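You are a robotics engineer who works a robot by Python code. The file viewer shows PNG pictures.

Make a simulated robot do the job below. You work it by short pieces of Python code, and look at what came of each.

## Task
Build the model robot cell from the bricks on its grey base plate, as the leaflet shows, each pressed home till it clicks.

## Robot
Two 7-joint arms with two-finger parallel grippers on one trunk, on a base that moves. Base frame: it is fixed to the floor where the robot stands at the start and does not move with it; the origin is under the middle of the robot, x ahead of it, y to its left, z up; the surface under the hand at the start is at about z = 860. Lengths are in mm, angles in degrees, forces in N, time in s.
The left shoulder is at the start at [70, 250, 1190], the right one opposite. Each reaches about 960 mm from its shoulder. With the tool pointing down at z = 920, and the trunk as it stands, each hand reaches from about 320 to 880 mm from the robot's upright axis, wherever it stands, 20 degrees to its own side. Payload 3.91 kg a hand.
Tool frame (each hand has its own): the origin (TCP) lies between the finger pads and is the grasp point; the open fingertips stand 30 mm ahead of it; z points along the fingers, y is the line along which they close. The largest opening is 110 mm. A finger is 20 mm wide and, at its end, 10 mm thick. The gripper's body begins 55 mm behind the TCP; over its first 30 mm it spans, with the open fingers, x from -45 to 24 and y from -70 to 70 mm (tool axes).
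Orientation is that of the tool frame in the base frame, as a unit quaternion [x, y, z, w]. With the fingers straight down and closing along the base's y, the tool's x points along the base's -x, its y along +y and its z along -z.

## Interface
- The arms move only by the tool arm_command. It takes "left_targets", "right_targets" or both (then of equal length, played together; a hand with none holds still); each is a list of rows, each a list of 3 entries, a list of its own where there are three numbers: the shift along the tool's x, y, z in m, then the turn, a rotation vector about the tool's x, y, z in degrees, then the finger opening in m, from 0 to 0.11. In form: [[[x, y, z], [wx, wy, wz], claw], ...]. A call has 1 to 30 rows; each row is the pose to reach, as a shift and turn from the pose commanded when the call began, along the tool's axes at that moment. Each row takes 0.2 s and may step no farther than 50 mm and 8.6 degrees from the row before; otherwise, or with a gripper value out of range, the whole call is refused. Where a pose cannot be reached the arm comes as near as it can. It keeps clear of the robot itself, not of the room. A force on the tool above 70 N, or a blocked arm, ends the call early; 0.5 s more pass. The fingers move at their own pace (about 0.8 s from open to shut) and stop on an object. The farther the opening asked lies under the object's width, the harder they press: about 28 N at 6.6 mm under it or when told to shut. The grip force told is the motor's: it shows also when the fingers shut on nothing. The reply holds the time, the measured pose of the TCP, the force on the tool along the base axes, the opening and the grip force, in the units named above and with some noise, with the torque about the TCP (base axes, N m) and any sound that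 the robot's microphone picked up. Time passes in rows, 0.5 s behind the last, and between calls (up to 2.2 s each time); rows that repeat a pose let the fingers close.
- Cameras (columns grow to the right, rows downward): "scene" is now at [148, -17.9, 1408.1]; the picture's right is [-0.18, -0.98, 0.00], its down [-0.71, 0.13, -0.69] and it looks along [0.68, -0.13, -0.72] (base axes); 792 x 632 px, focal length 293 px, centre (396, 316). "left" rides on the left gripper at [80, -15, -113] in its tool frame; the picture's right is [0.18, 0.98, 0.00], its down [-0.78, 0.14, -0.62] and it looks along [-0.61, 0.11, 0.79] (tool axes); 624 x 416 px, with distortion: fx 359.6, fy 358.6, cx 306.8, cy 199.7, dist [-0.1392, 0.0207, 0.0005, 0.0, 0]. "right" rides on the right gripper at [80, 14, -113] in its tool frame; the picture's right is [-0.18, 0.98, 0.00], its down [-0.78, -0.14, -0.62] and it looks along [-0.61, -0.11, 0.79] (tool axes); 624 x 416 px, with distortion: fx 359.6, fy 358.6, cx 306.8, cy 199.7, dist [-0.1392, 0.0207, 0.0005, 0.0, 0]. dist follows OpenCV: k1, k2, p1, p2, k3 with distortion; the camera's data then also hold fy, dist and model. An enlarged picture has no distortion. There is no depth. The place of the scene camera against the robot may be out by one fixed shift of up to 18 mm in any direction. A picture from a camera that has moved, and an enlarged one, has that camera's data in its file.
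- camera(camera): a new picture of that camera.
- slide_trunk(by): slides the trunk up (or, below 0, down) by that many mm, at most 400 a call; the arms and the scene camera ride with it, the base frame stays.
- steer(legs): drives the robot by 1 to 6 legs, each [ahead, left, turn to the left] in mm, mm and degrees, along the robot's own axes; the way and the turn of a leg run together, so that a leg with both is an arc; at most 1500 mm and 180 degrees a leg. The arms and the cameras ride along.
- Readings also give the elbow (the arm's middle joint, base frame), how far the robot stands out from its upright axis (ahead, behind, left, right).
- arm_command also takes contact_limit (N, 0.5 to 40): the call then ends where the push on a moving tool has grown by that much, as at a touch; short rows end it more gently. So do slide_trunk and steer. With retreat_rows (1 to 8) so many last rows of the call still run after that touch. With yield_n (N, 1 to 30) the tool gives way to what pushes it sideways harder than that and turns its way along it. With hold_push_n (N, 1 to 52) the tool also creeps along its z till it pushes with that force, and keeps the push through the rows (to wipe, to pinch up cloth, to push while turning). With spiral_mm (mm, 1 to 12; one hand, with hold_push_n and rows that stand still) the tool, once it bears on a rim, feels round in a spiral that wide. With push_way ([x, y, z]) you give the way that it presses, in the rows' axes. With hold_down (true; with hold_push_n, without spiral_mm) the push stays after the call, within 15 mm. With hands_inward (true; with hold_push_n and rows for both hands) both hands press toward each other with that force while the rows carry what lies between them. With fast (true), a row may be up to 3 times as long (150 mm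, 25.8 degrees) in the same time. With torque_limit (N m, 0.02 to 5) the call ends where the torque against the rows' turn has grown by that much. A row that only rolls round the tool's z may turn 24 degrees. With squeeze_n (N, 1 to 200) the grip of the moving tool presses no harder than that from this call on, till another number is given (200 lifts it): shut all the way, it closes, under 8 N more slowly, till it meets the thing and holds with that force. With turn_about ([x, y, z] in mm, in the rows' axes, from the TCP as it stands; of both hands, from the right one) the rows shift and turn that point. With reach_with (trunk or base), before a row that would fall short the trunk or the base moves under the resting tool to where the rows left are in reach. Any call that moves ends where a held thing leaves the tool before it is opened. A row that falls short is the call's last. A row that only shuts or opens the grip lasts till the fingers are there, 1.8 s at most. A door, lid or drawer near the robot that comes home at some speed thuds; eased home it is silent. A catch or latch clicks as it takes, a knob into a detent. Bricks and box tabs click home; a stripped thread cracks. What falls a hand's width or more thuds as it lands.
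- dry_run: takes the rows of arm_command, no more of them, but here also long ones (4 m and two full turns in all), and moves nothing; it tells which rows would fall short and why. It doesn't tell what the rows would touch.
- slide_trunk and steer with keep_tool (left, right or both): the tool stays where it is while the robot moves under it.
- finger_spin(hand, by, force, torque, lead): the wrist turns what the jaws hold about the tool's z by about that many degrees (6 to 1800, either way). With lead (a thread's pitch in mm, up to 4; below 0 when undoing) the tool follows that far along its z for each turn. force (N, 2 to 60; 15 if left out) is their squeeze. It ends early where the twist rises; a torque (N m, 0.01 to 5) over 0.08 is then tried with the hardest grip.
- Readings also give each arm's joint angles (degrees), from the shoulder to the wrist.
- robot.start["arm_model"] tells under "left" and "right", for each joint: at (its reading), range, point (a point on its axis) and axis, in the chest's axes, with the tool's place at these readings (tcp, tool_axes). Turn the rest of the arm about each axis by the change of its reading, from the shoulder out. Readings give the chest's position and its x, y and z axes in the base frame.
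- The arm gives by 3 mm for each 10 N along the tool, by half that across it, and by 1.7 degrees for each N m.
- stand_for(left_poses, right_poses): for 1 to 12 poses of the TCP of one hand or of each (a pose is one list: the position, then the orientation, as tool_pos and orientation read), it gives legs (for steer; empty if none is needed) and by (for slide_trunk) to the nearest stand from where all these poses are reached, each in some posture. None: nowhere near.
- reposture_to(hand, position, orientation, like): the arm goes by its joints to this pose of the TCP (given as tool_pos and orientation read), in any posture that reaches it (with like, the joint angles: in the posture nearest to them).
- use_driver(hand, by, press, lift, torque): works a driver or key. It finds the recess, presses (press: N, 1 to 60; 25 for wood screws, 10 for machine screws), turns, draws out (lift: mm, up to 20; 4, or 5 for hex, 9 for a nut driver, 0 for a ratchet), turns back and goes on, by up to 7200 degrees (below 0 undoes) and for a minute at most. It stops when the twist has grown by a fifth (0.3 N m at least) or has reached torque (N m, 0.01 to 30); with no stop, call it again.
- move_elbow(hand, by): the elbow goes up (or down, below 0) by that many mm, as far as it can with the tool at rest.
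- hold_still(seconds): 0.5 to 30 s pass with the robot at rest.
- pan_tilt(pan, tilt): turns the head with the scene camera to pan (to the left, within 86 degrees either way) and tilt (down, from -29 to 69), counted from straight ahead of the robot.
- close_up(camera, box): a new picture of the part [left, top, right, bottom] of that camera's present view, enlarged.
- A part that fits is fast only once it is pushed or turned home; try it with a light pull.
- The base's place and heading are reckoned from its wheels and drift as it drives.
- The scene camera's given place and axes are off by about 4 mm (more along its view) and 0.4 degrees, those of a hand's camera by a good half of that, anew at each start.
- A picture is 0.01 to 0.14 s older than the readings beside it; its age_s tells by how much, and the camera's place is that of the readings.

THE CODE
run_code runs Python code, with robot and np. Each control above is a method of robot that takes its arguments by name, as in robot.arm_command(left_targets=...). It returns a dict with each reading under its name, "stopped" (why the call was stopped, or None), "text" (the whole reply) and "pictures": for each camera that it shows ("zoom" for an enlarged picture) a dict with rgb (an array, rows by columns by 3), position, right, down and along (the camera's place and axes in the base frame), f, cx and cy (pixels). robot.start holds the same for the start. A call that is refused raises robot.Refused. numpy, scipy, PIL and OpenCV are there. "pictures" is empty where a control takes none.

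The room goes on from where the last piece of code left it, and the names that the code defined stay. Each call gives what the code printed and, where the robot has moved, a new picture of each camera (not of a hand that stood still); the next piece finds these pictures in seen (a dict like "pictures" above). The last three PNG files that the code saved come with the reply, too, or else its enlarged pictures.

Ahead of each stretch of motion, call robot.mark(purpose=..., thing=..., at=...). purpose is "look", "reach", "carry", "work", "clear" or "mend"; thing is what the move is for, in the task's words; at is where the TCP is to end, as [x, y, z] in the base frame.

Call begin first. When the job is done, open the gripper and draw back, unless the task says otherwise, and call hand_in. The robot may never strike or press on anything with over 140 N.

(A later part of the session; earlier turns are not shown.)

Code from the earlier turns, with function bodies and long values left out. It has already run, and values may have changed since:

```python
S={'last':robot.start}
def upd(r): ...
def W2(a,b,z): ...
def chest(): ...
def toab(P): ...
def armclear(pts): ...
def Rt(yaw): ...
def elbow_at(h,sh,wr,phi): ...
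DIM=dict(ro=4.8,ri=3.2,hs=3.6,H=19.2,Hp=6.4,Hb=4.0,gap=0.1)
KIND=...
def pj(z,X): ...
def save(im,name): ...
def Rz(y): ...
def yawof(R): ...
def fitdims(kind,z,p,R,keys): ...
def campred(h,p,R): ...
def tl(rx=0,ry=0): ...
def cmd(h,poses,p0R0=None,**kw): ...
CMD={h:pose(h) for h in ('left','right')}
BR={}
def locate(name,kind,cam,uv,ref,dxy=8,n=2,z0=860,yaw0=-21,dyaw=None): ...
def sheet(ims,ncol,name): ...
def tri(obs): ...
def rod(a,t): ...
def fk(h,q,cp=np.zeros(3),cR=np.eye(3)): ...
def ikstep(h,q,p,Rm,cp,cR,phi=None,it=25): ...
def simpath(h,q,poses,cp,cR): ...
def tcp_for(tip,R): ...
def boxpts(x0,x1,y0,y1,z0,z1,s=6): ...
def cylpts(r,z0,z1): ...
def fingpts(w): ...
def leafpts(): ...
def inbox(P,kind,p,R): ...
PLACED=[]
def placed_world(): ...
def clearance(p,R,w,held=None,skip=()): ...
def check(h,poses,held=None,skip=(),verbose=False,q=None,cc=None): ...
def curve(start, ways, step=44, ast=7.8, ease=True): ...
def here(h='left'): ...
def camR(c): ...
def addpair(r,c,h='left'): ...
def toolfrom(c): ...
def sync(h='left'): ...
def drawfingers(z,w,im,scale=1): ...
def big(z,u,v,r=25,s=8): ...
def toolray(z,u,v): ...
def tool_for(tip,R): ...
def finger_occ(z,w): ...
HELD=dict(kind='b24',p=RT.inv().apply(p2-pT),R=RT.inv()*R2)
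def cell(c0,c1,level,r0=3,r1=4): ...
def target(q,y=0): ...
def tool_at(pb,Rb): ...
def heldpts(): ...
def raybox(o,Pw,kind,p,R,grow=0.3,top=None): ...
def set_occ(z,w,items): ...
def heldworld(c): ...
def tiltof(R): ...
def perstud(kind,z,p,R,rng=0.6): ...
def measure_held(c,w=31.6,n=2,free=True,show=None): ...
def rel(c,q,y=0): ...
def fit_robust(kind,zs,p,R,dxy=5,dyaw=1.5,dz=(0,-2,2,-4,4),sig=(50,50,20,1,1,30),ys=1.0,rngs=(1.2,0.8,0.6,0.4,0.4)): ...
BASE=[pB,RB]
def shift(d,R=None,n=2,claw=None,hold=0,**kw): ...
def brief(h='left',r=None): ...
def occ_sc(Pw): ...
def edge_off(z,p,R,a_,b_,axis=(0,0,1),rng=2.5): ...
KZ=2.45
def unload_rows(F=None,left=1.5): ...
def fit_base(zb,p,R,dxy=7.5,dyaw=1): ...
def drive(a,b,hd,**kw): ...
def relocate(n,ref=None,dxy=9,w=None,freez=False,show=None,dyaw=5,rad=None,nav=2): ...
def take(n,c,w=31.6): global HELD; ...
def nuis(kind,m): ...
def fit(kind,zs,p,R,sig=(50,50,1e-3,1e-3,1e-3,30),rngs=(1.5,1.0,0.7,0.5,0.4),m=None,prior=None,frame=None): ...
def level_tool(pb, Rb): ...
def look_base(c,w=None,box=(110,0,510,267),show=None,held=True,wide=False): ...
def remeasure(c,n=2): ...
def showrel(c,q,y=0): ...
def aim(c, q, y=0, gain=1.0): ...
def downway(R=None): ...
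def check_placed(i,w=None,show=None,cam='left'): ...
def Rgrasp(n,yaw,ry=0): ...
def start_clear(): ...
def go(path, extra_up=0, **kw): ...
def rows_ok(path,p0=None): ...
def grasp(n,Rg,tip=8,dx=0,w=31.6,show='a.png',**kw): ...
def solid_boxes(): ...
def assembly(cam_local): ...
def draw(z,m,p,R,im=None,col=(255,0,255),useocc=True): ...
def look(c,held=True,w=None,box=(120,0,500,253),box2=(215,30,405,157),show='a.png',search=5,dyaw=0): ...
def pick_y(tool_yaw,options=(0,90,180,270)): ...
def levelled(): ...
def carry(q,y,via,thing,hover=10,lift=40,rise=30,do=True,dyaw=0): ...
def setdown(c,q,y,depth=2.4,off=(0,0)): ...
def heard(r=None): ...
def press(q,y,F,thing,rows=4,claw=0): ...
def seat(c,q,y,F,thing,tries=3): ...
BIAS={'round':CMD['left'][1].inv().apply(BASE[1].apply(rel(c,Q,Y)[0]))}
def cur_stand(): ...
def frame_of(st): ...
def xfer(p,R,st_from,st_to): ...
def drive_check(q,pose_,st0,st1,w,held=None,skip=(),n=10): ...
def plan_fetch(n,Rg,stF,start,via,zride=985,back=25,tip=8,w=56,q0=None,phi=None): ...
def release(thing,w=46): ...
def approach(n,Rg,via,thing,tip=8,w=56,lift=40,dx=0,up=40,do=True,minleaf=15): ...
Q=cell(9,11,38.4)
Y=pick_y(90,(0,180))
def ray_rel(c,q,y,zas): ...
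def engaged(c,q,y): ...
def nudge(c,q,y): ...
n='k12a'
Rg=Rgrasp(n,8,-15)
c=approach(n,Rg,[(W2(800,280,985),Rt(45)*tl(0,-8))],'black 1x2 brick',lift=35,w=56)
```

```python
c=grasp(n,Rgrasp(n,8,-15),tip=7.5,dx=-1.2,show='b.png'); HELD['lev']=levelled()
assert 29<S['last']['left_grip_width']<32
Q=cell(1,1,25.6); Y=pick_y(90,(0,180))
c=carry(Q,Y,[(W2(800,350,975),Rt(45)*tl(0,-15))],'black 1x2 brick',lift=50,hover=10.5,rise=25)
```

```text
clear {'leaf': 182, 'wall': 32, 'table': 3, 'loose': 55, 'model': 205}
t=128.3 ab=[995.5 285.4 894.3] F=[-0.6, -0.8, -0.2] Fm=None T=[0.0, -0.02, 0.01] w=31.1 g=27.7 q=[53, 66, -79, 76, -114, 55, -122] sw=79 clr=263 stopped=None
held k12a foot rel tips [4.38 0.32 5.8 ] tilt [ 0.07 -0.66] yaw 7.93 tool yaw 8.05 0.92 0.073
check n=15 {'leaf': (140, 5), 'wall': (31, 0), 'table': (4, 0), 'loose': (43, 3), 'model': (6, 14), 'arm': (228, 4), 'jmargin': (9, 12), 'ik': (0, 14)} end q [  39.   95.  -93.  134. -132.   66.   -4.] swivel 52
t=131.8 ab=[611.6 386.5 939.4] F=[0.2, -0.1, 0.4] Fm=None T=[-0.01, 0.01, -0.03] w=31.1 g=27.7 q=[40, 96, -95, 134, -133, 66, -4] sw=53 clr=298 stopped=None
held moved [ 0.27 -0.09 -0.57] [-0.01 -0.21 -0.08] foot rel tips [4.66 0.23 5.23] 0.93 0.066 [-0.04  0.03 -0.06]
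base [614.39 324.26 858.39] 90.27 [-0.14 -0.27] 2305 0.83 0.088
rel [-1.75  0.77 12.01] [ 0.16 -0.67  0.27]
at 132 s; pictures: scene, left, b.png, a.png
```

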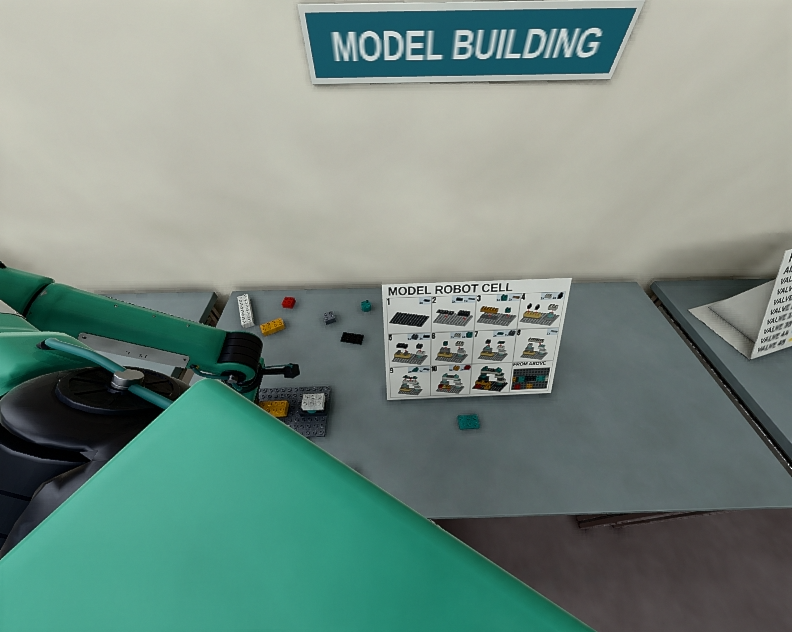

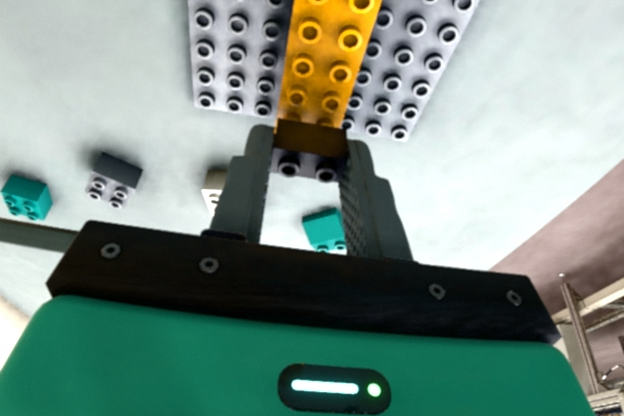

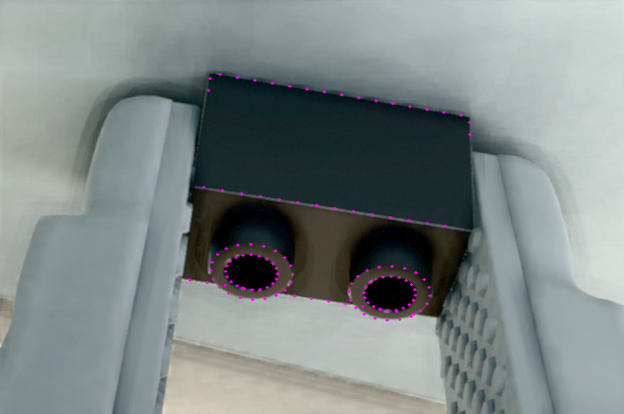

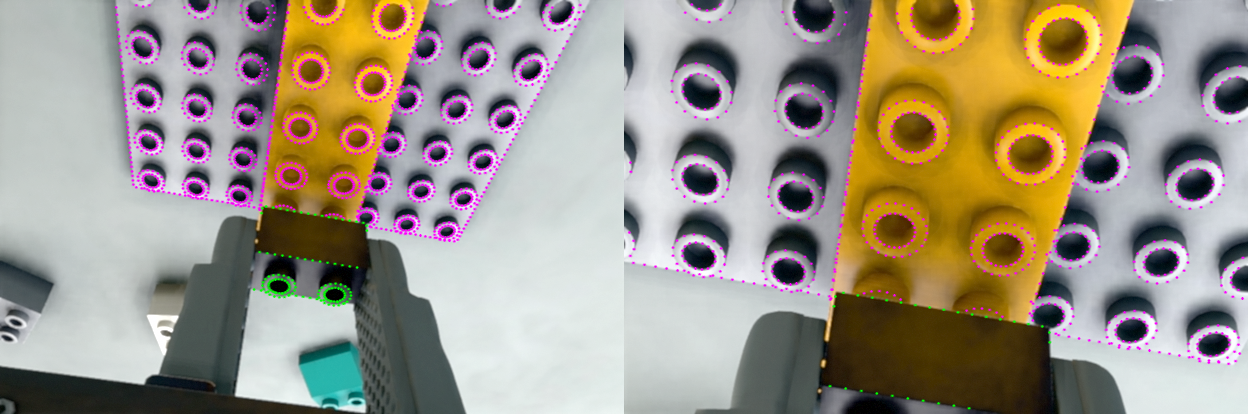

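```python
c=seat(c,Q,Y,14,'black 1x2 brick',tries=2)
```

```text
t=132.6 ab=[612.5 387.1 930.2] F=[-0.5, 1.2, 3.1] Fm=None T=[0.06, -0.03, 0.01] w=31.1 g=27.9 q=[40, 95, -95, 133, -134, 65, -3] sw=52 clr=296 stopped=None
held moved [-0.03  0.01  0.03] [-0.01 -0.05 -0.04] foot rel tips [4.63 0.24 5.26] 0.92 0.063 [-0.03  0.02 -0.06]
base [613.52 324.96 859.3 ] 90.26 [-0.06 -0.31] 2261 0.83 0.084
rel [-0.43 -0.03  3.16] [ 0.12 -0.84  0.31]
on the stud tops, off by [-1.7  -0.21]
t=133.4 ab=[613.1 389.4 929.9] F=[0.1, -0.4, 3.8] Fm=None T=[-0.01, 0.04, -0.02] w=31.1 g=28.1 q=[39, 95, -95, 133, -134, 65, -4] sw=52 clr=298 stopped=None
held moved [ 0.   -0.    0.03] [ 0.    0.01 -0.04] foot rel tips [4.63 0.24 5.3 ] 0.89 0.07 [-0.04  0.03 -0.06]
base [613.75 324.47 857.07] 90.35 [-0.11 -0.35] 2197 0.83 0.085
rel [ 1.54 -0.53  3.12] [ 0.18 -0.85 -0.18]
on the stud tops, off by [ 0.23 -0.7 ]
t=134.3 ab=[613.  388.3 929.1] F=[-0.7, -0.3, 1.3] Fm=None T=[0.0, 0.01, 0.02] w=31.1 g=28.0 q=[39, 95, -95, 133, -134, 65, -4] sw=52 clr=297 stopped=None
held moved [-0.03 -0.    0.03] [0.   0.06 0.02] foot rel tips [4.6  0.23 5.33] 0.91 0.062 [-0.04  0.03 -0.05]
base [612.55 323.12 859.13] 90.22 [-0.03 -0.28] 2222 0.84 0.082
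rel [1.48 0.22 2.11] [ 0.2  -0.85 -0.11]
at 134 s; pictures: scene, left, a.png
```

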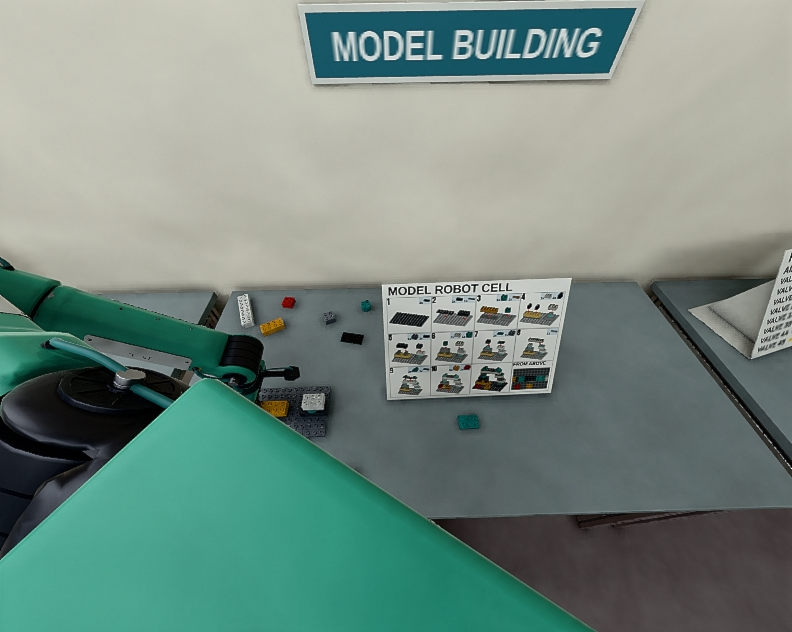

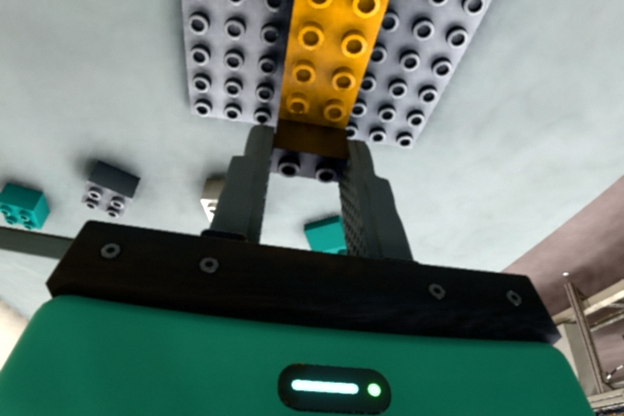

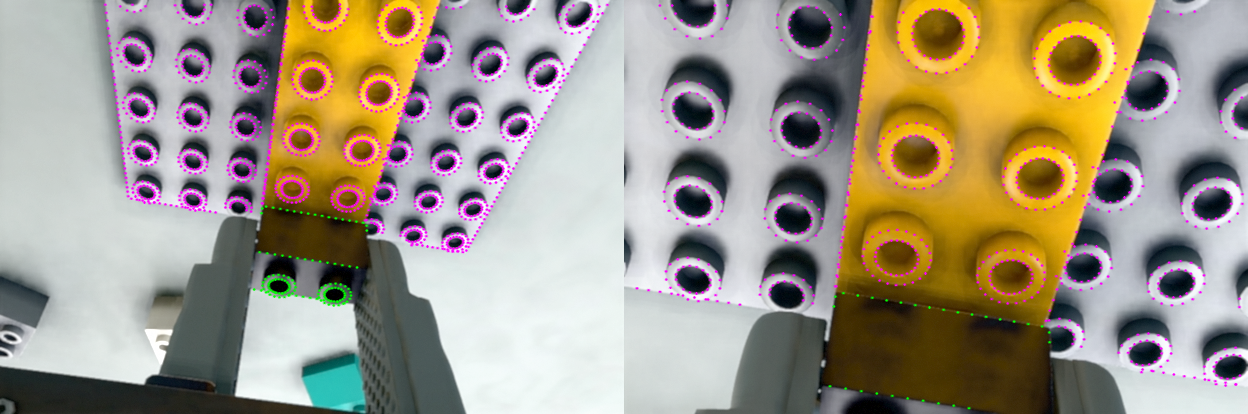

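```python
print(ray_rel(c,Q,Y,3.3))
c=press(Q,Y,14,'black 1x2 brick')
BIAS['b12']=CMD['left'][1].inv().apply(BASE[1].apply(rel(c,Q,Y)[0])); print(BIAS, ray_rel(c,Q,Y,0))
```

```text
[0.16029249 0.04882772]
t=135.3 ab=[612.6 389.2 926. ] F=[0.9, 2.3, 13.6] Fm=[0.26, 0.51, 6.9] T=[0.01, 0.02, 0.04] w=31.1 g=28.5 q=[39, 94, -95, 132, -134, 65, -3] sw=51 clr=297 stopped=None
   >> ['heard: click']
held moved [0.01 0.01 0.01] [-0.02 -0.03  0.05] foot rel tips [4.61 0.24 5.34] 0.91 0.065 [-0.04  0.03 -0.06]
base [612.11 323.43 859.15] 90.25 [-0.06 -0.33] 2219 0.84 0.081
rel [ 1.51  0.22 -1.02] [ 0.03 -0.89 -0.11]
{'round': array([-0.53932489, -0.05003215,  0.58748173]), 'b12': array([-1.18352246,  0.22270555,  1.3803886 ])} [0.37259636 0.07071385]
at 135 s; pictures: scene, left, a.png
```

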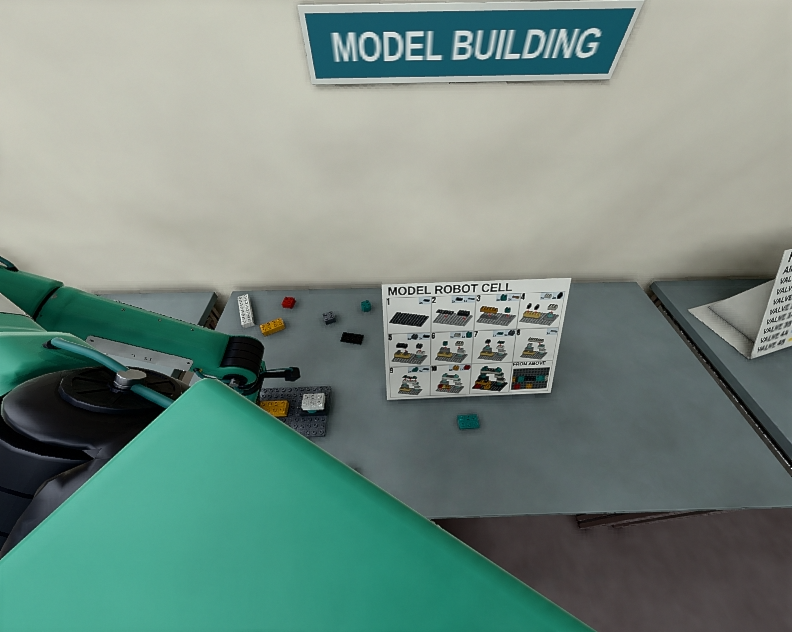

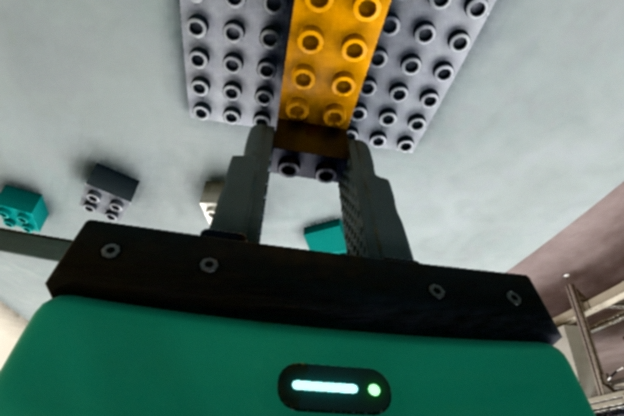

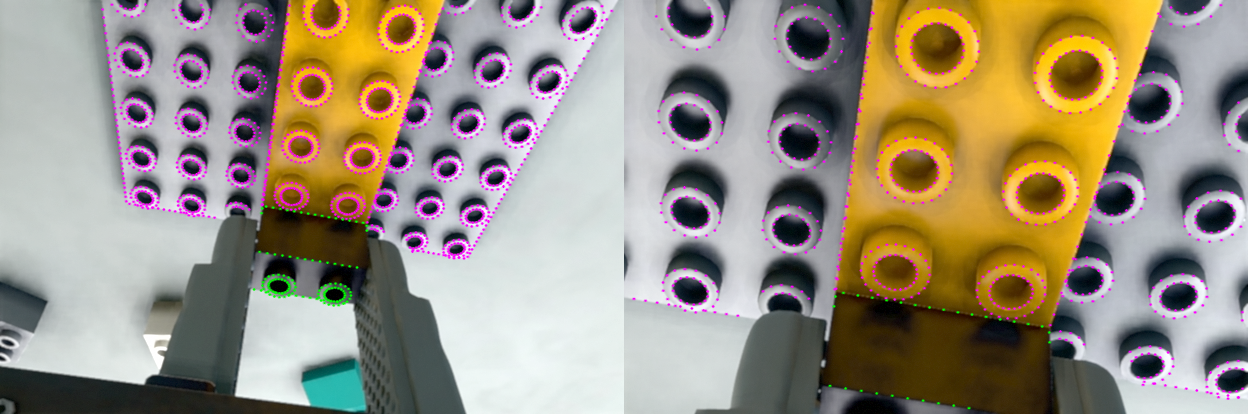

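```python
PLACED.append(('b12',Q,Y))
def rel(c,q,y=0):
    k,p,R=heldworld(c); pb,Rb=target(q,y)
    if k in BIAS: p=p-toolfrom(c)[1].apply(BIAS[k])
    return BASE[1].inv().apply(p-pb),(BASE[1].inv()*R*Rb.inv()*BASE[1]).as_rotvec(degrees=True)
c=release('black 1x2 brick')
n='k12b'; print(toab(BR[n]['p']),yawof(BR[n]['R'])+21); Rg=Rgrasp(n,178,-15)
via=[(W2(790,270,985),Rt(140)*tl(0,-15)),(W2(885,130,955),Rg)]
path=approach(n,Rg,via,'black 1x2 brick',lift=35,do=False)
pg=tool_for(BR[n]['p']+[0,0,7.5],Rg)
check('left',path[8:]+[(pg,Rg,44)],skip=(n,),verbose=True,q=simpath('left',S['last']['left_joint angles'],path[:8],*chest())[-1][0])
```

```text
t=136.1 ab=[611.1 390.  926.9] F=[0.3, -0.8, -0.3] Fm=None T=[0.0, -0.03, 0.0] w=45.7 g=0.0 q=[39, 94, -95, 132, -134, 65, -4] sw=52 clr=295 stopped=None
[[866.53208112 -24.82137853 859.        ]] -2.429545680929408
check n=17 {'leaf': (49, 14), 'wall': (31, 12), 'table': (45, 16), 'loose': (60, 12), 'model': (14, 0), 'arm': (79, 16), 'jmargin': (9, 0), 'ik': (0, 16)} end q [ 62.  34. -76.  66. -97.  86.  58.] swivel 99
0 [802. 253. 981.] [ 55.  73. -78. 104. -98.  86.  26.] 83 {'leaf': 99, 'wall': 120, 'table': 89, 'loose': 87, 'model': 123, 'arm': 162, 'jmargin': 29, 'ik': 0}
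1 [821. 225. 975.] [ 56.  69. -77.  99. -96.  86.  33.] 85 {'leaf': 87, 'wall': 95, 'table': 83, 'loose': 74, 'model': 139, 'arm': 152, 'jmargin': 28, 'ik': 0}
2 [840. 196. 969.] [ 57.  64. -76.  94. -95.  86.  39.] 87 {'leaf': 80, 'wall': 72, 'table': 77, 'loose': 67, 'model': 164, 'arm': 148, 'jmargin': 28, 'ik': 0}
3 [859. 168. 963.] [ 58.  60. -76.  88. -95.  86.  45.] 90 {'leaf': 82, 'wall': 52, 'table': 71, 'loose': 64, 'model': 186, 'arm': 150, 'jmargin': 28, 'ik': 0}
4 [878. 139. 957.] [ 58.  56. -75.  82. -94.  86.  51.] 92 {'leaf': 74, 'wall': 35, 'table': 65, 'loose': 63, 'model': 203, 'arm': 153, 'jmargin': 29, 'ik': 0}
5 [883. 102. 952.] [ 59.  51. -75.  78. -94.  86.  54.] 94 {'leaf': 68, 'wall': 31, 'table': 60, 'loose': 59, 'model': 217, 'arm': 139, 'jmargin': 29, 'ik': 0}
6 [881.  60. 947.] [ 60.  46. -76.  75. -95.  86.  56.] 96 {'leaf': 60, 'wall': 33, 'table': 55, 'loose': 72, 'model': 234, 'arm': 118, 'jmargin': 28, 'ik': 0}
7 [879.  17. 942.] [ 61.  40. -76.  71. -96.  86.  58.] 98 {'leaf': 48, 'wall': 35, 'table': 50, 'loose': 88, 'model': 257, 'arm': 98, 'jmargin': 28, 'ik': 0}
8 [877. -19. 937.] [ 62.  35. -76.  67. -97.  86.  58.] 99 {'leaf': 51, 'wall': 37, 'table': 45, 'loose': 82, 'model': 281, 'arm': 81, 'jmargin': 28, 'ik': 0}
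9 [877. -25. 937.] [ 62.  34. -76.  66. -97.  86.  58.] 99 {'leaf': 49, 'wall': 38, 'table': 45, 'loose': 81, 'model': 285, 'arm': 79, 'jmargin': 28, 'ik': 0}
10 [877. -25. 896.] [ 60.  32. -77.  62. -98.  83.  56.] 99 {'leaf': 24, 'wall': 38, 'table': 4, 'loose': 71, 'model': 284, 'arm': 66, 'jmargin': 31, 'ik': 0}
check n=11 {'leaf': (24, 10), 'wall': (31, 5), 'table': (5, 10), 'loose': (60, 5), 'model': (123, 0), 'arm': (66, 10), 'jmargin': (29, 9), 'ik': (0, 10)} end q [ 60.  32. -77.  62. -98.  83.  56.] swivel 99
at 136 s; pictures: scene, left
```

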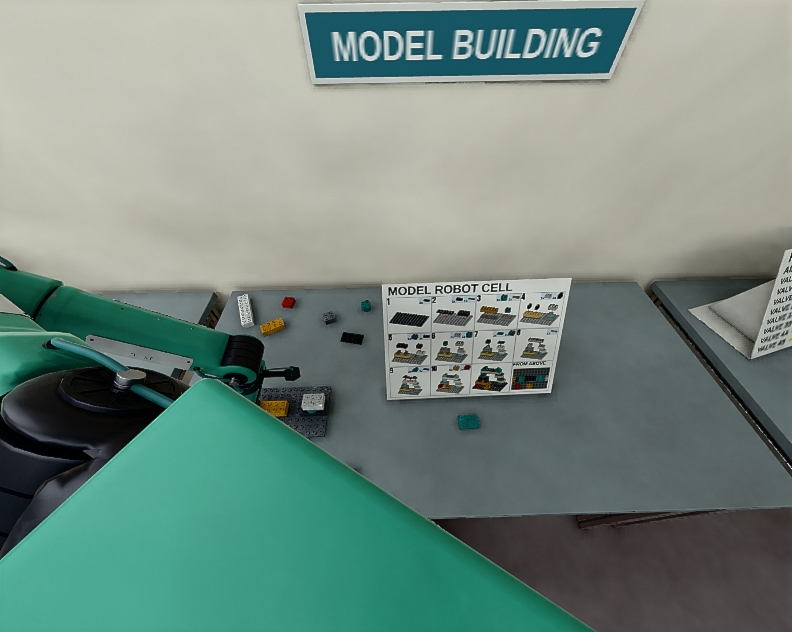

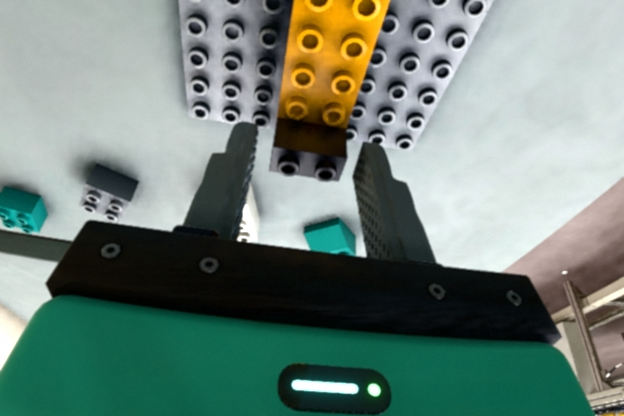

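```python
def raise_elbow(phi):
    cp,cR=chest(); q=S['last']['left_joint angles']; tcp,T,pts,_=fk('left',q,cp,cR)
    el=elbow_at('left',pts[1],pts[5],phi); by=el[2]-pts[3][2]; print('elbow by',round(by))
    if by>8: upd(robot.move_elbow(hand='left',by=float(by))); brief(); sync()
p0,R0,c0=here()
path=curve(here(),[(p0+[0,0,35],R0,c0),(W2(790,270,985),Rt(140)*tl(0,-15),54),(W2(878,135,955),Rg,56)])
check('left',path[1:]); assert rows_ok(path)
robot.mark(purpose='reach',thing='black 1x2 brick',at=pg.tolist())
r=cmd('left',path); brief(); sync()
raise_elbow(55)
c=approach(n,Rg,[],'black 1x2 brick',lift=0,tip=7.5,up=38)
```

```text
check n=14 {'leaf': (72, 13), 'wall': (37, 13), 'table': (63, 13), 'loose': (61, 12), 'model': (13, 0), 'arm': (147, 10), 'jmargin': (9, 0), 'ik': (0, 13)} end q [ 58.  55. -75.  82. -94.  85.  53.] swivel 92
t=139.6 ab=[877.2 137.9 956.1] F=[0.0, 0.8, 0.0] Fm=None T=[-0.02, 0.0, 0.01] w=55.1 g=0.0 q=[58, 56, -74, 84, -94, 85, 54] sw=93 clr=151 stopped=None
elbow by 140
t=141.6 ab=[876.3 136.4 955.4] F=[-0.1, 0.6, 0.4] Fm=None T=[0.01, 0.02, -0.03] w=55.1 g=0.0 q=[97, 50, -136, 84, -64, 59, 49] sw=54 clr=153 stopped=None
check n=5 {'leaf': (46, 2), 'wall': (38, 1), 'table': (43, 4), 'loose': (60, 0), 'model': (213, 0), 'arm': (116, 4), 'jmargin': (13, 0), 'ik': (0, 4)} end q [  89.   29. -130.   67.  -58.   62.   53.] swivel 54
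t=143.8 ab=[874.8 -23.5 933.1] F=[0.2, 0.4, 0.2] Fm=None T=[0.0, 0.01, -0.01] w=55.1 g=0.1 q=[84, 33, -119, 68, -67, 66, 56] sw=65 clr=110 stopped=None
k12b [863.5 -26.9 857.9] yaw -2.8 shift [-3.  -2.1 -1.1] 0.91 0.066
at 144 s; pictures: scene, left, b.png
```

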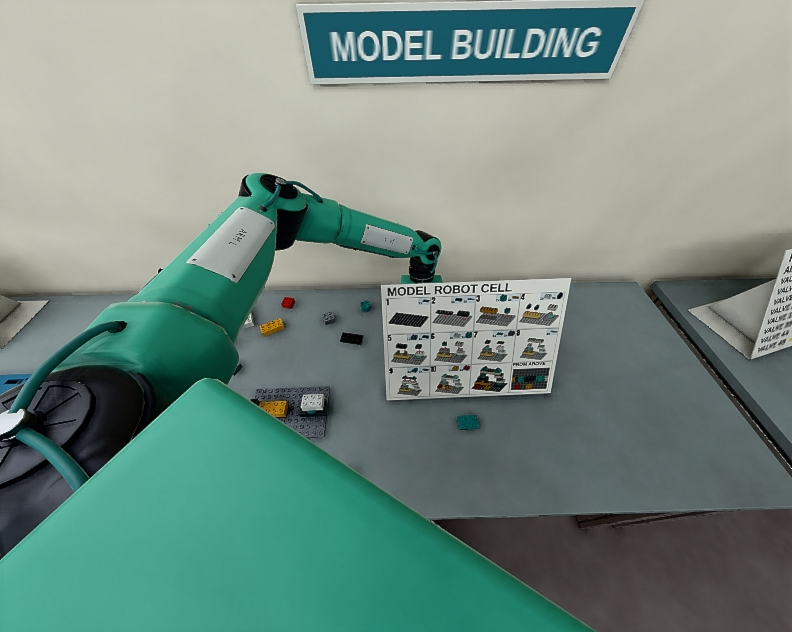

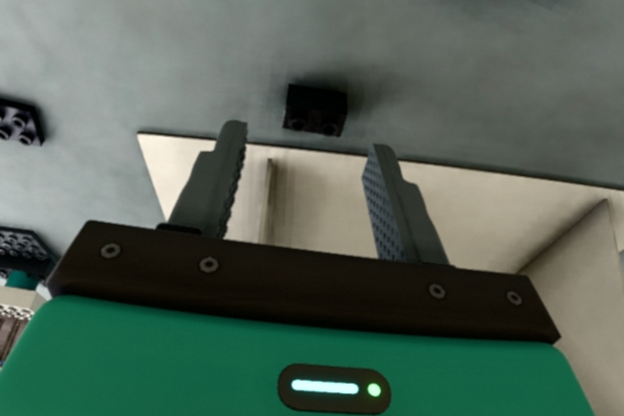

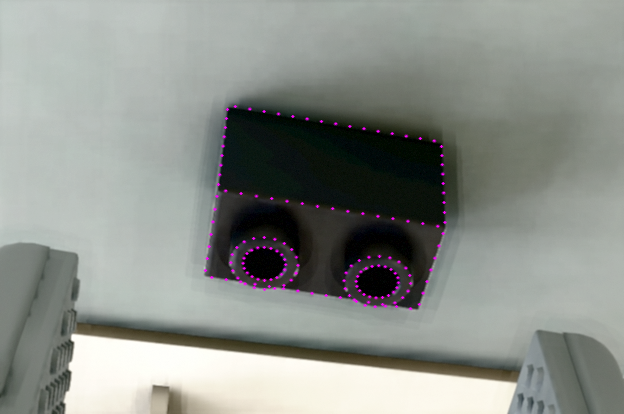

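```python
c=grasp(n,Rgrasp(n,178,-15),tip=8.5,dx=0.5,show='b.png'); HELD['lev']=levelled()
assert 29<S['last']['left_grip_width']<32
Q=cell(4,4,25.6); Y=pick_y(90,(0,180)); p0,R0,_=here()
c=carry(Q,Y,[(W2(878,0,950),R0),(W2(878,135,958),R0),(W2(790,280,980),Rt(140)*tl(0,-15))],'black 1x2 brick',lift=0 or 30,hover=11,rise=25)
```

```text
clear {'leaf': 21, 'wall': 40, 'table': 4, 'loose': 73, 'model': 284}
t=145.7 ab=[873.6 -28.1 896. ] F=[-0.1, 0.4, -0.2] Fm=None T=[0.02, 0.0, 0.02] w=30.7 g=27.7 q=[80, 30, -119, 64, -68, 64, 55] sw=64 clr=88 stopped=None
held k12b foot rel tips [0.94 0.35 9.14] tilt [-0.21  0.36] yaw -2.6 tool yaw 177.27 0.86 0.065
check n=19 {'leaf': (19, 0), 'wall': (37, 4), 'table': (4, 0), 'loose': (52, 5), 'model': (7, 18), 'arm': (92, 0), 'jmargin': (4, 18), 'ik': (0, 18)} end q [  91.   88. -143.  135. -131.   72.    2.] swivel 60
t=150.0 ab=[608.7 336.  942.5] F=[0.6, 0.4, 0.4] Fm=None T=[0.0, 0.01, 0.01] w=30.7 g=27.9 q=[78, 89, -129, 136, -132, 72, 2] sw=61 clr=259 stopped=None
held moved [ 0.09 -0.05 -0.35] [-0.01 -0.36 -0.09] foot rel tips [1.03 0.3  8.79] 0.92 0.086 [-0.04  0.01 -0.03]
base [614.78 322.87 860.35] 90.25 [-0.08 -0.24] 2568 0.78 0.105
rel [-1.61  5.09 13.07] [ 0.25 -0.39  0.6 ]
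at 150 s; pictures: scene, left, b.png, a.png
```

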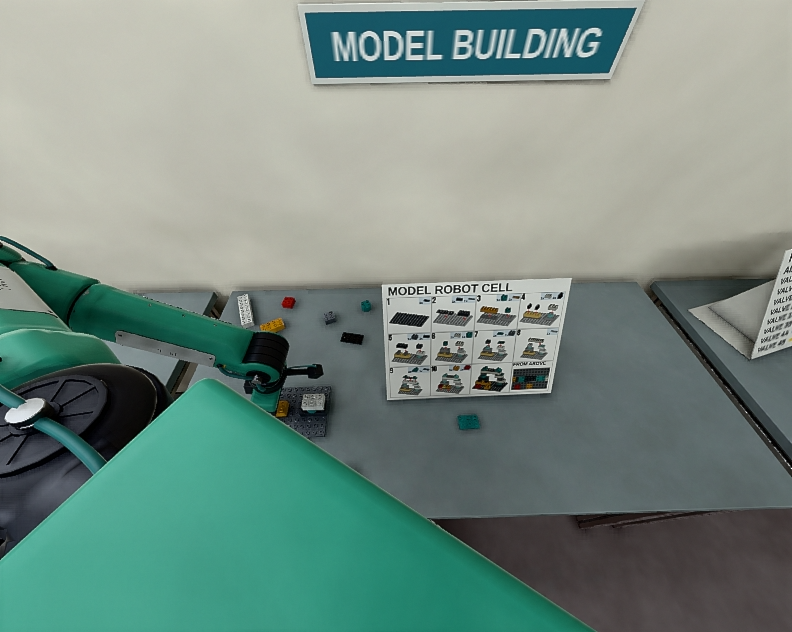

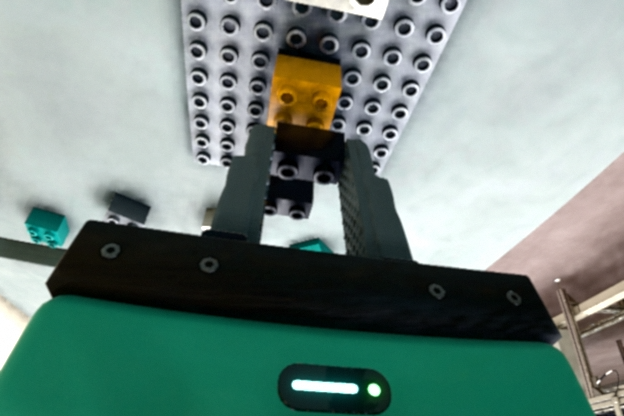

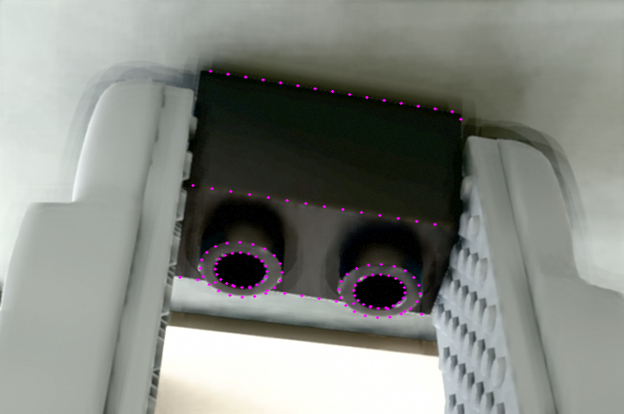

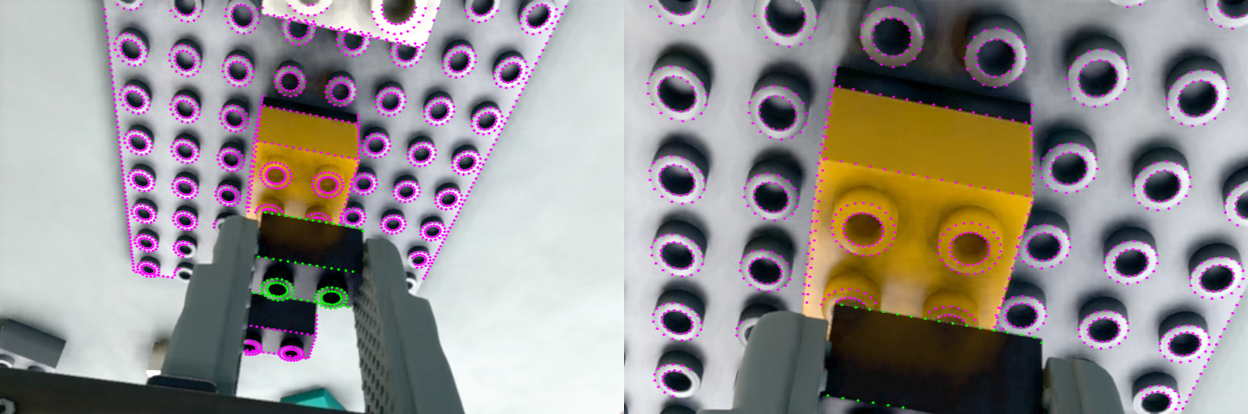

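```python
c=seat(c,Q,Y,14,'black 1x2 brick',tries=2)
```

```text
t=150.9 ab=[614.6 335.2 933. ] F=[1.4, 2.1, 7.5] Fm=None T=[0.17, 0.03, -0.02] w=30.7 g=27.8 q=[77, 87, -129, 134, -132, 71, 2] sw=60 clr=252 stopped=None
held moved [-0.13  0.03  0.23] [-0.02  0.09  0.05] foot rel tips [0.9  0.34 9.02] 0.92 0.078 [-0.03  0.01 -0.04]
base [613.3  324.11 858.71] 90.2 [-0.01 -0.21] 2448 0.75 0.103
rel [-0.38 -1.32  3.92] [ 0.35 -0.66 -0.33]
on the stud tops, off by [-0.8  -1.37]
t=152.5 ab=[613.9 336.7 931.8] F=[0.1, -0.2, 1.4] Fm=None T=[0.03, -0.05, -0.02] w=30.7 g=27.9 q=[77, 87, -129, 134, -132, 71, 2] sw=60 clr=253 stopped=None
held moved [ 0.01  0.01 -0.03] [-0.01  0.01 -0.01] foot rel tips [0.91 0.35 8.98] 0.9 0.064 [-0.04  0.01 -0.04]
base [612.49 322.35 858.79] 90.13 [ 0.02 -0.18] 2403 0.77 0.102
rel [0.11 0.11 3.21] [ 0.35 -0.45  0.32]
t=153.5 ab=[613.1 334.9 928.7] F=[0.3, 1.7, 15.5] Fm=[0.6, 1.46, 7.15] T=[0.1, -0.14, 0.04] w=30.7 g=28.4 q=[76, 86, -129, 134, -133, 71, 3] sw=59 clr=252 stopped=None
   >> ['heard: click']
held moved [ 0.06 -0.03 -0.11] [-0.01 -0.07  0.05] foot rel tips [0.97 0.32 8.87] 0.91 0.064 [-0.02  0.   -0.05]
base [613.24 322.38 860.02] 90.1 [-0.1  -0.24] 2357 0.77 0.097
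rel [ 0.02  0.07 -0.07] [ 0.09 -0.79  0.26]
at 154 s; pictures: scene, left, a.png
```

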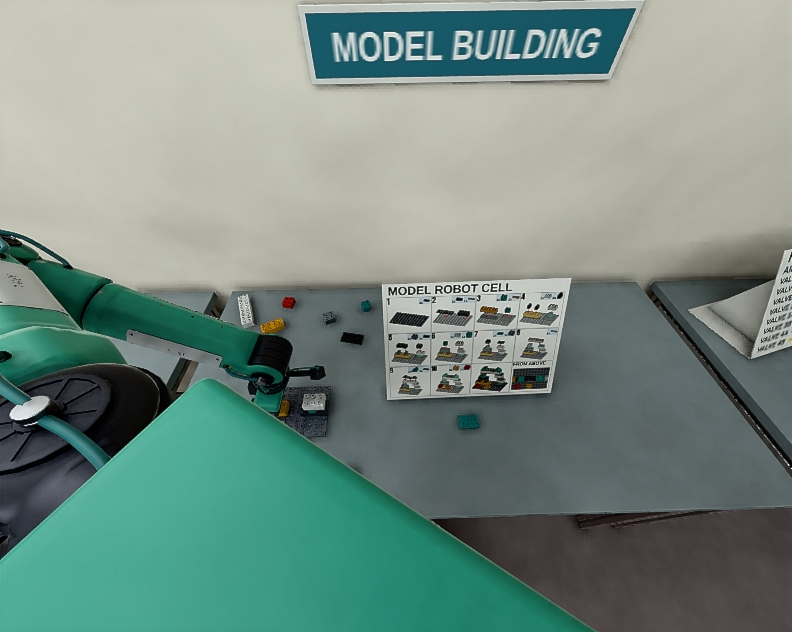

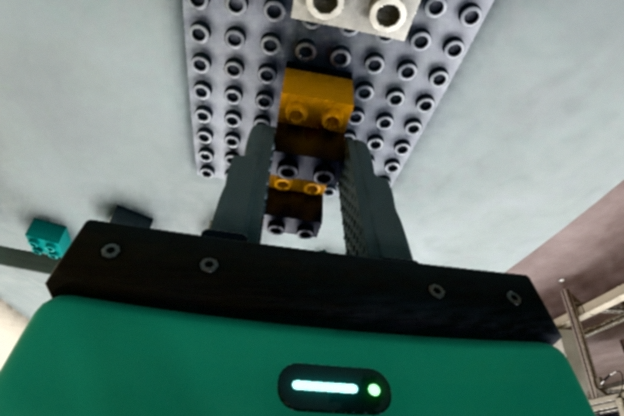

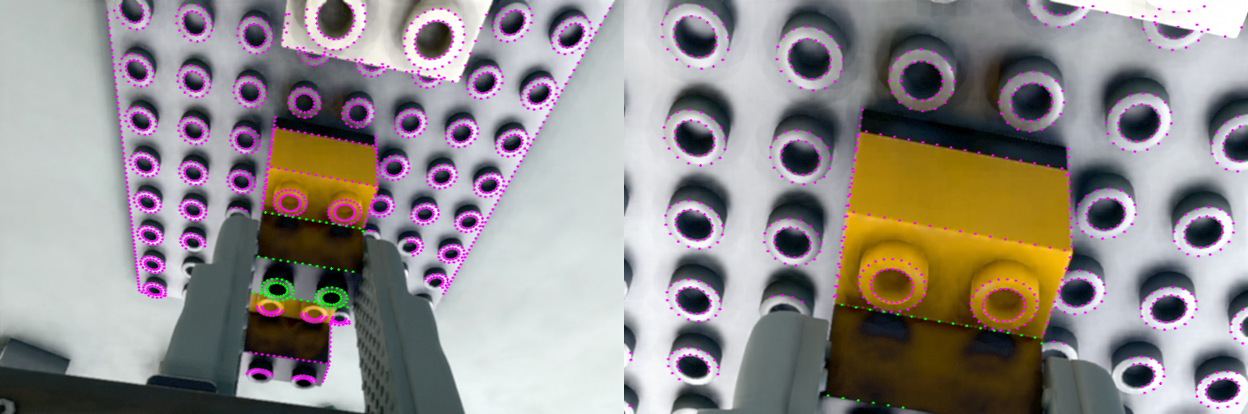

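```python
PLACED.append(('b12',Q,Y))
c=release('black 1x2 brick')
n='d24b'; cp,cR=chest()
for ry in (0,15):
    Rg=Rgrasp(n,83,ry); via=[(W2(790,300,985),Rt(86)*tl(0,-8+ry/2)),(W2(945,190,965),Rg)]
    path=approach(n,Rg,via,'',lift=40,do=False); pg=tool_for(BR[n]['p']+[0,0,8],Rg)
    q=simpath('left',S['last']['left_joint angles'],path,cp,cR)[-1][0]
    print(ry,[(phi,int(armclear(fk('left',ikstep('left',q,pg,Rg.as_matrix(),cp,cR,phi=phi)[0],cp,cR)[2]))) for phi in (60,70,80,90,100)],{k:int(v) for k,v in clearance(pg,Rg,44,skip=(n,)).items()})
```

```text
t=154.2 ab=[613.1 336.5 928.9] F=[-0.4, 0.1, 0.0] Fm=None T=[-0.01, -0.04, 0.0] w=45.3 g=0.0 q=[76, 87, -129, 134, -133, 71, 3] sw=59 clr=254 stopped=None
check n=17 {'leaf': (77, 5), 'wall': (27, 16), 'table': (48, 16), 'loose': (47, 10), 'model': (17, 0), 'arm': (110, 16), 'jmargin': (7, 0), 'ik': (0, 16)} end q [  78.   21. -108.   44.  -82.   67.  -43.] swivel 72
0 [(60, 90), (70, 82), (80, 72), (90, 61), (100, 49)] {'leaf': 101, 'wall': 26, 'table': 8, 'loose': 99, 'model': 375}
check n=17 {'leaf': (97, 6), 'wall': (23, 16), 'table': (46, 16), 'loose': (46, 10), 'model': (17, 0), 'arm': (120, 16), 'jmargin': (7, 0), 'ik': (0, 16)} end q [  78.   29. -109.   52.  -70.   54.  -49.] swivel 71
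15 [(60, 101), (70, 95), (80, 88), (90, 81), (100, 73)] {'leaf': 101, 'wall': 22, 'table': 6, 'loose': 99, 'model': 359}
at 154 s; pictures: scene, left
```

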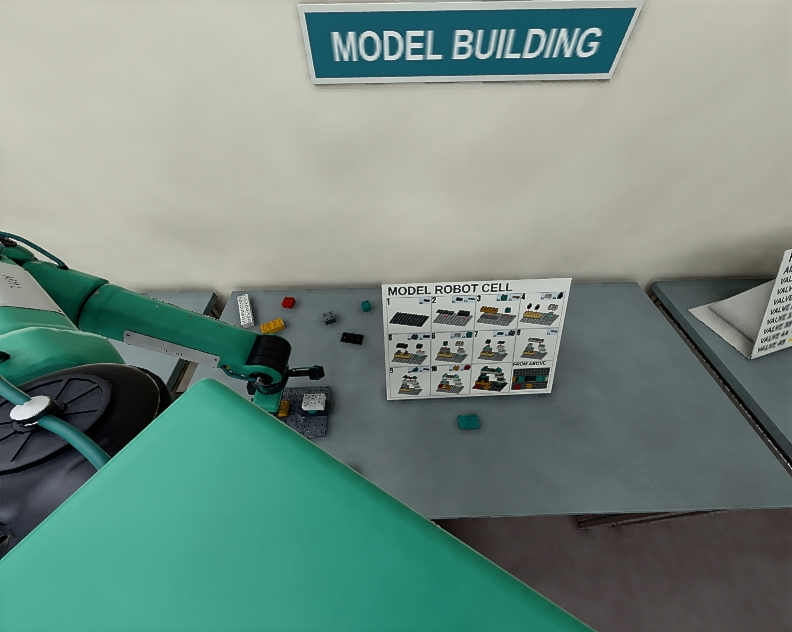

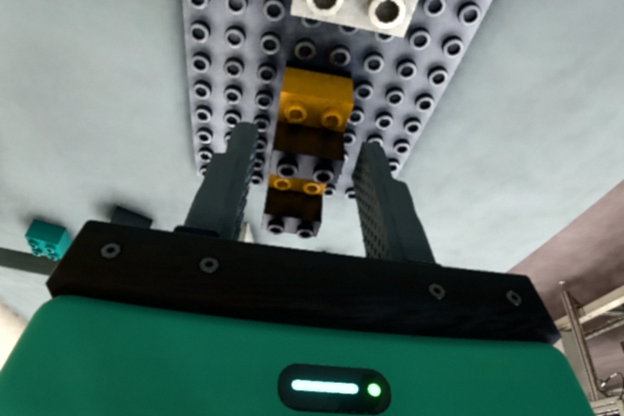

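```python
Rg=Rgrasp(n,83,15); via=[(W2(790,300,985),Rt(86)),(W2(935,190,965),Rg)]
c=approach(n,Rg,via,'dark grey 2x4 brick',lift=40)
```

```text
check n=17 {'leaf': (95, 6), 'wall': (23, 16), 'table': (46, 16), 'loose': (45, 10), 'model': (17, 0), 'arm': (120, 16), 'jmargin': (7, 0), 'ik': (0, 16)} end q [  78.   29. -109.   52.  -70.   54.  -49.] swivel 71
t=158.9 ab=[968.7 -81.6 936.6] F=[-0.3, -0.1, 0.9] Fm=None T=[0.0, 0.03, 0.03] w=55.3 g=0.0 q=[76, 30, -103, 54, -76, 57, -48] sw=77 clr=116 stopped=None
d24b [967.3 -82.1 858.7] yaw 82.9 shift [-2.   3.8 -0.3] 0.9 0.053
at 159 s; pictures: scene, left, b.png
```

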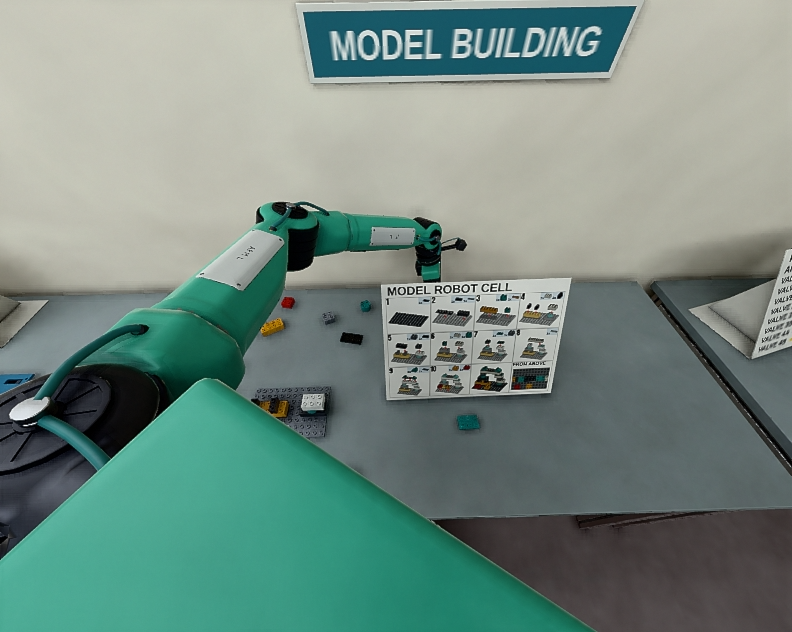

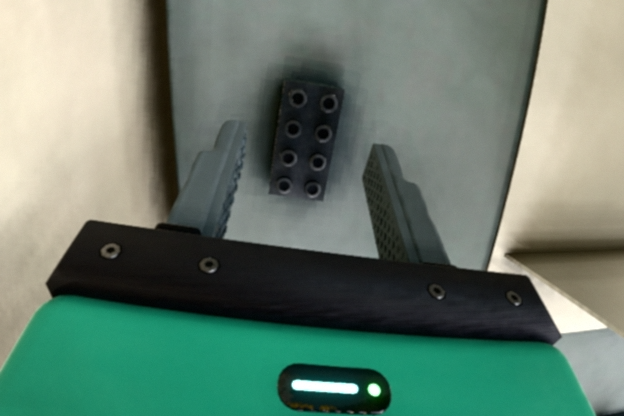

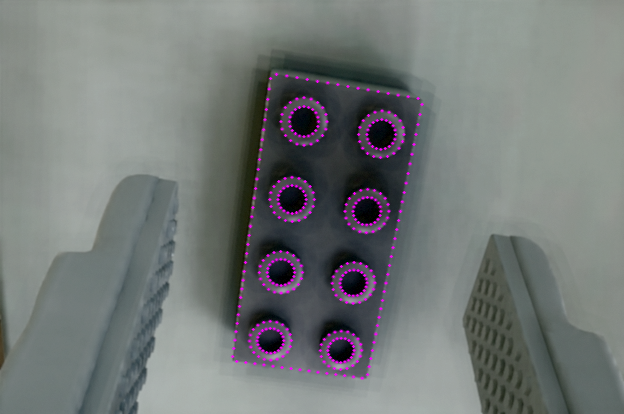

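```python
c=grasp(n,Rgrasp(n,83,15),tip=8,dx=1.3,show='b.png'); HELD['lev']=levelled()
assert 29<S['last']['left_grip_width']<32
Q=cell(1,4,44.8); Y=pick_y(90,(0,180)); p0,R0,_=here()
c=carry(Q,Y,[(W2(935,190,970),R0),(W2(780,330,985),None)],'dark grey 2x4 brick',lift=45,hover=10.5,rise=20)
```

```text
clear {'leaf': 99, 'wall': 24, 'table': 6, 'loose': 99, 'model': 356}
t=160.9 ab=[968.  -77.6 897.7] F=[0.4, -0.3, 2.3] Fm=None T=[0.03, -0.01, 0.0] w=30.6 g=28.0 q=[73, 28, -102, 50, -76, 54, -50] sw=77 clr=94 stopped=None
held d24b foot rel tips [-3.08 -0.13  8.13] tilt [-0.52 -0.23] yaw 82.89 tool yaw 82.94 0.94 0.049
check n=19 {'leaf': (107, 0), 'wall': (25, 0), 'table': (4, 0), 'loose': (39, 5), 'model': (6, 18), 'arm': (95, 0), 'jmargin': (12, 17), 'ik': (0, 18)} end q [  71.  113. -121.  131. -108.   38.  -40.] swivel 54
t=165.8 ab=[612.7 374.5 958.7] F=[0.0, 0.1, 0.3] Fm=None T=[0.0, -0.02, -0.02] w=30.6 g=28.0 q=[71, 113, -121, 131, -109, 38, -40] sw=55 clr=380 stopped=None
held moved [-0.95  0.03  2.82] [ 0.   -0.19  0.01] foot rel tips [-4.03 -0.1  10.94] 0.96 0.045 [-0.01 -0.04 -0.07]
base [613.9  322.33 858.09] 90.13 [-0.08 -0.36] 2211 0.92 0.067
rel [-0.12  0.45  7.53] [-0.21  0.05  0.05]
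at 166 s; pictures: scene, left, b.png, a.png
```

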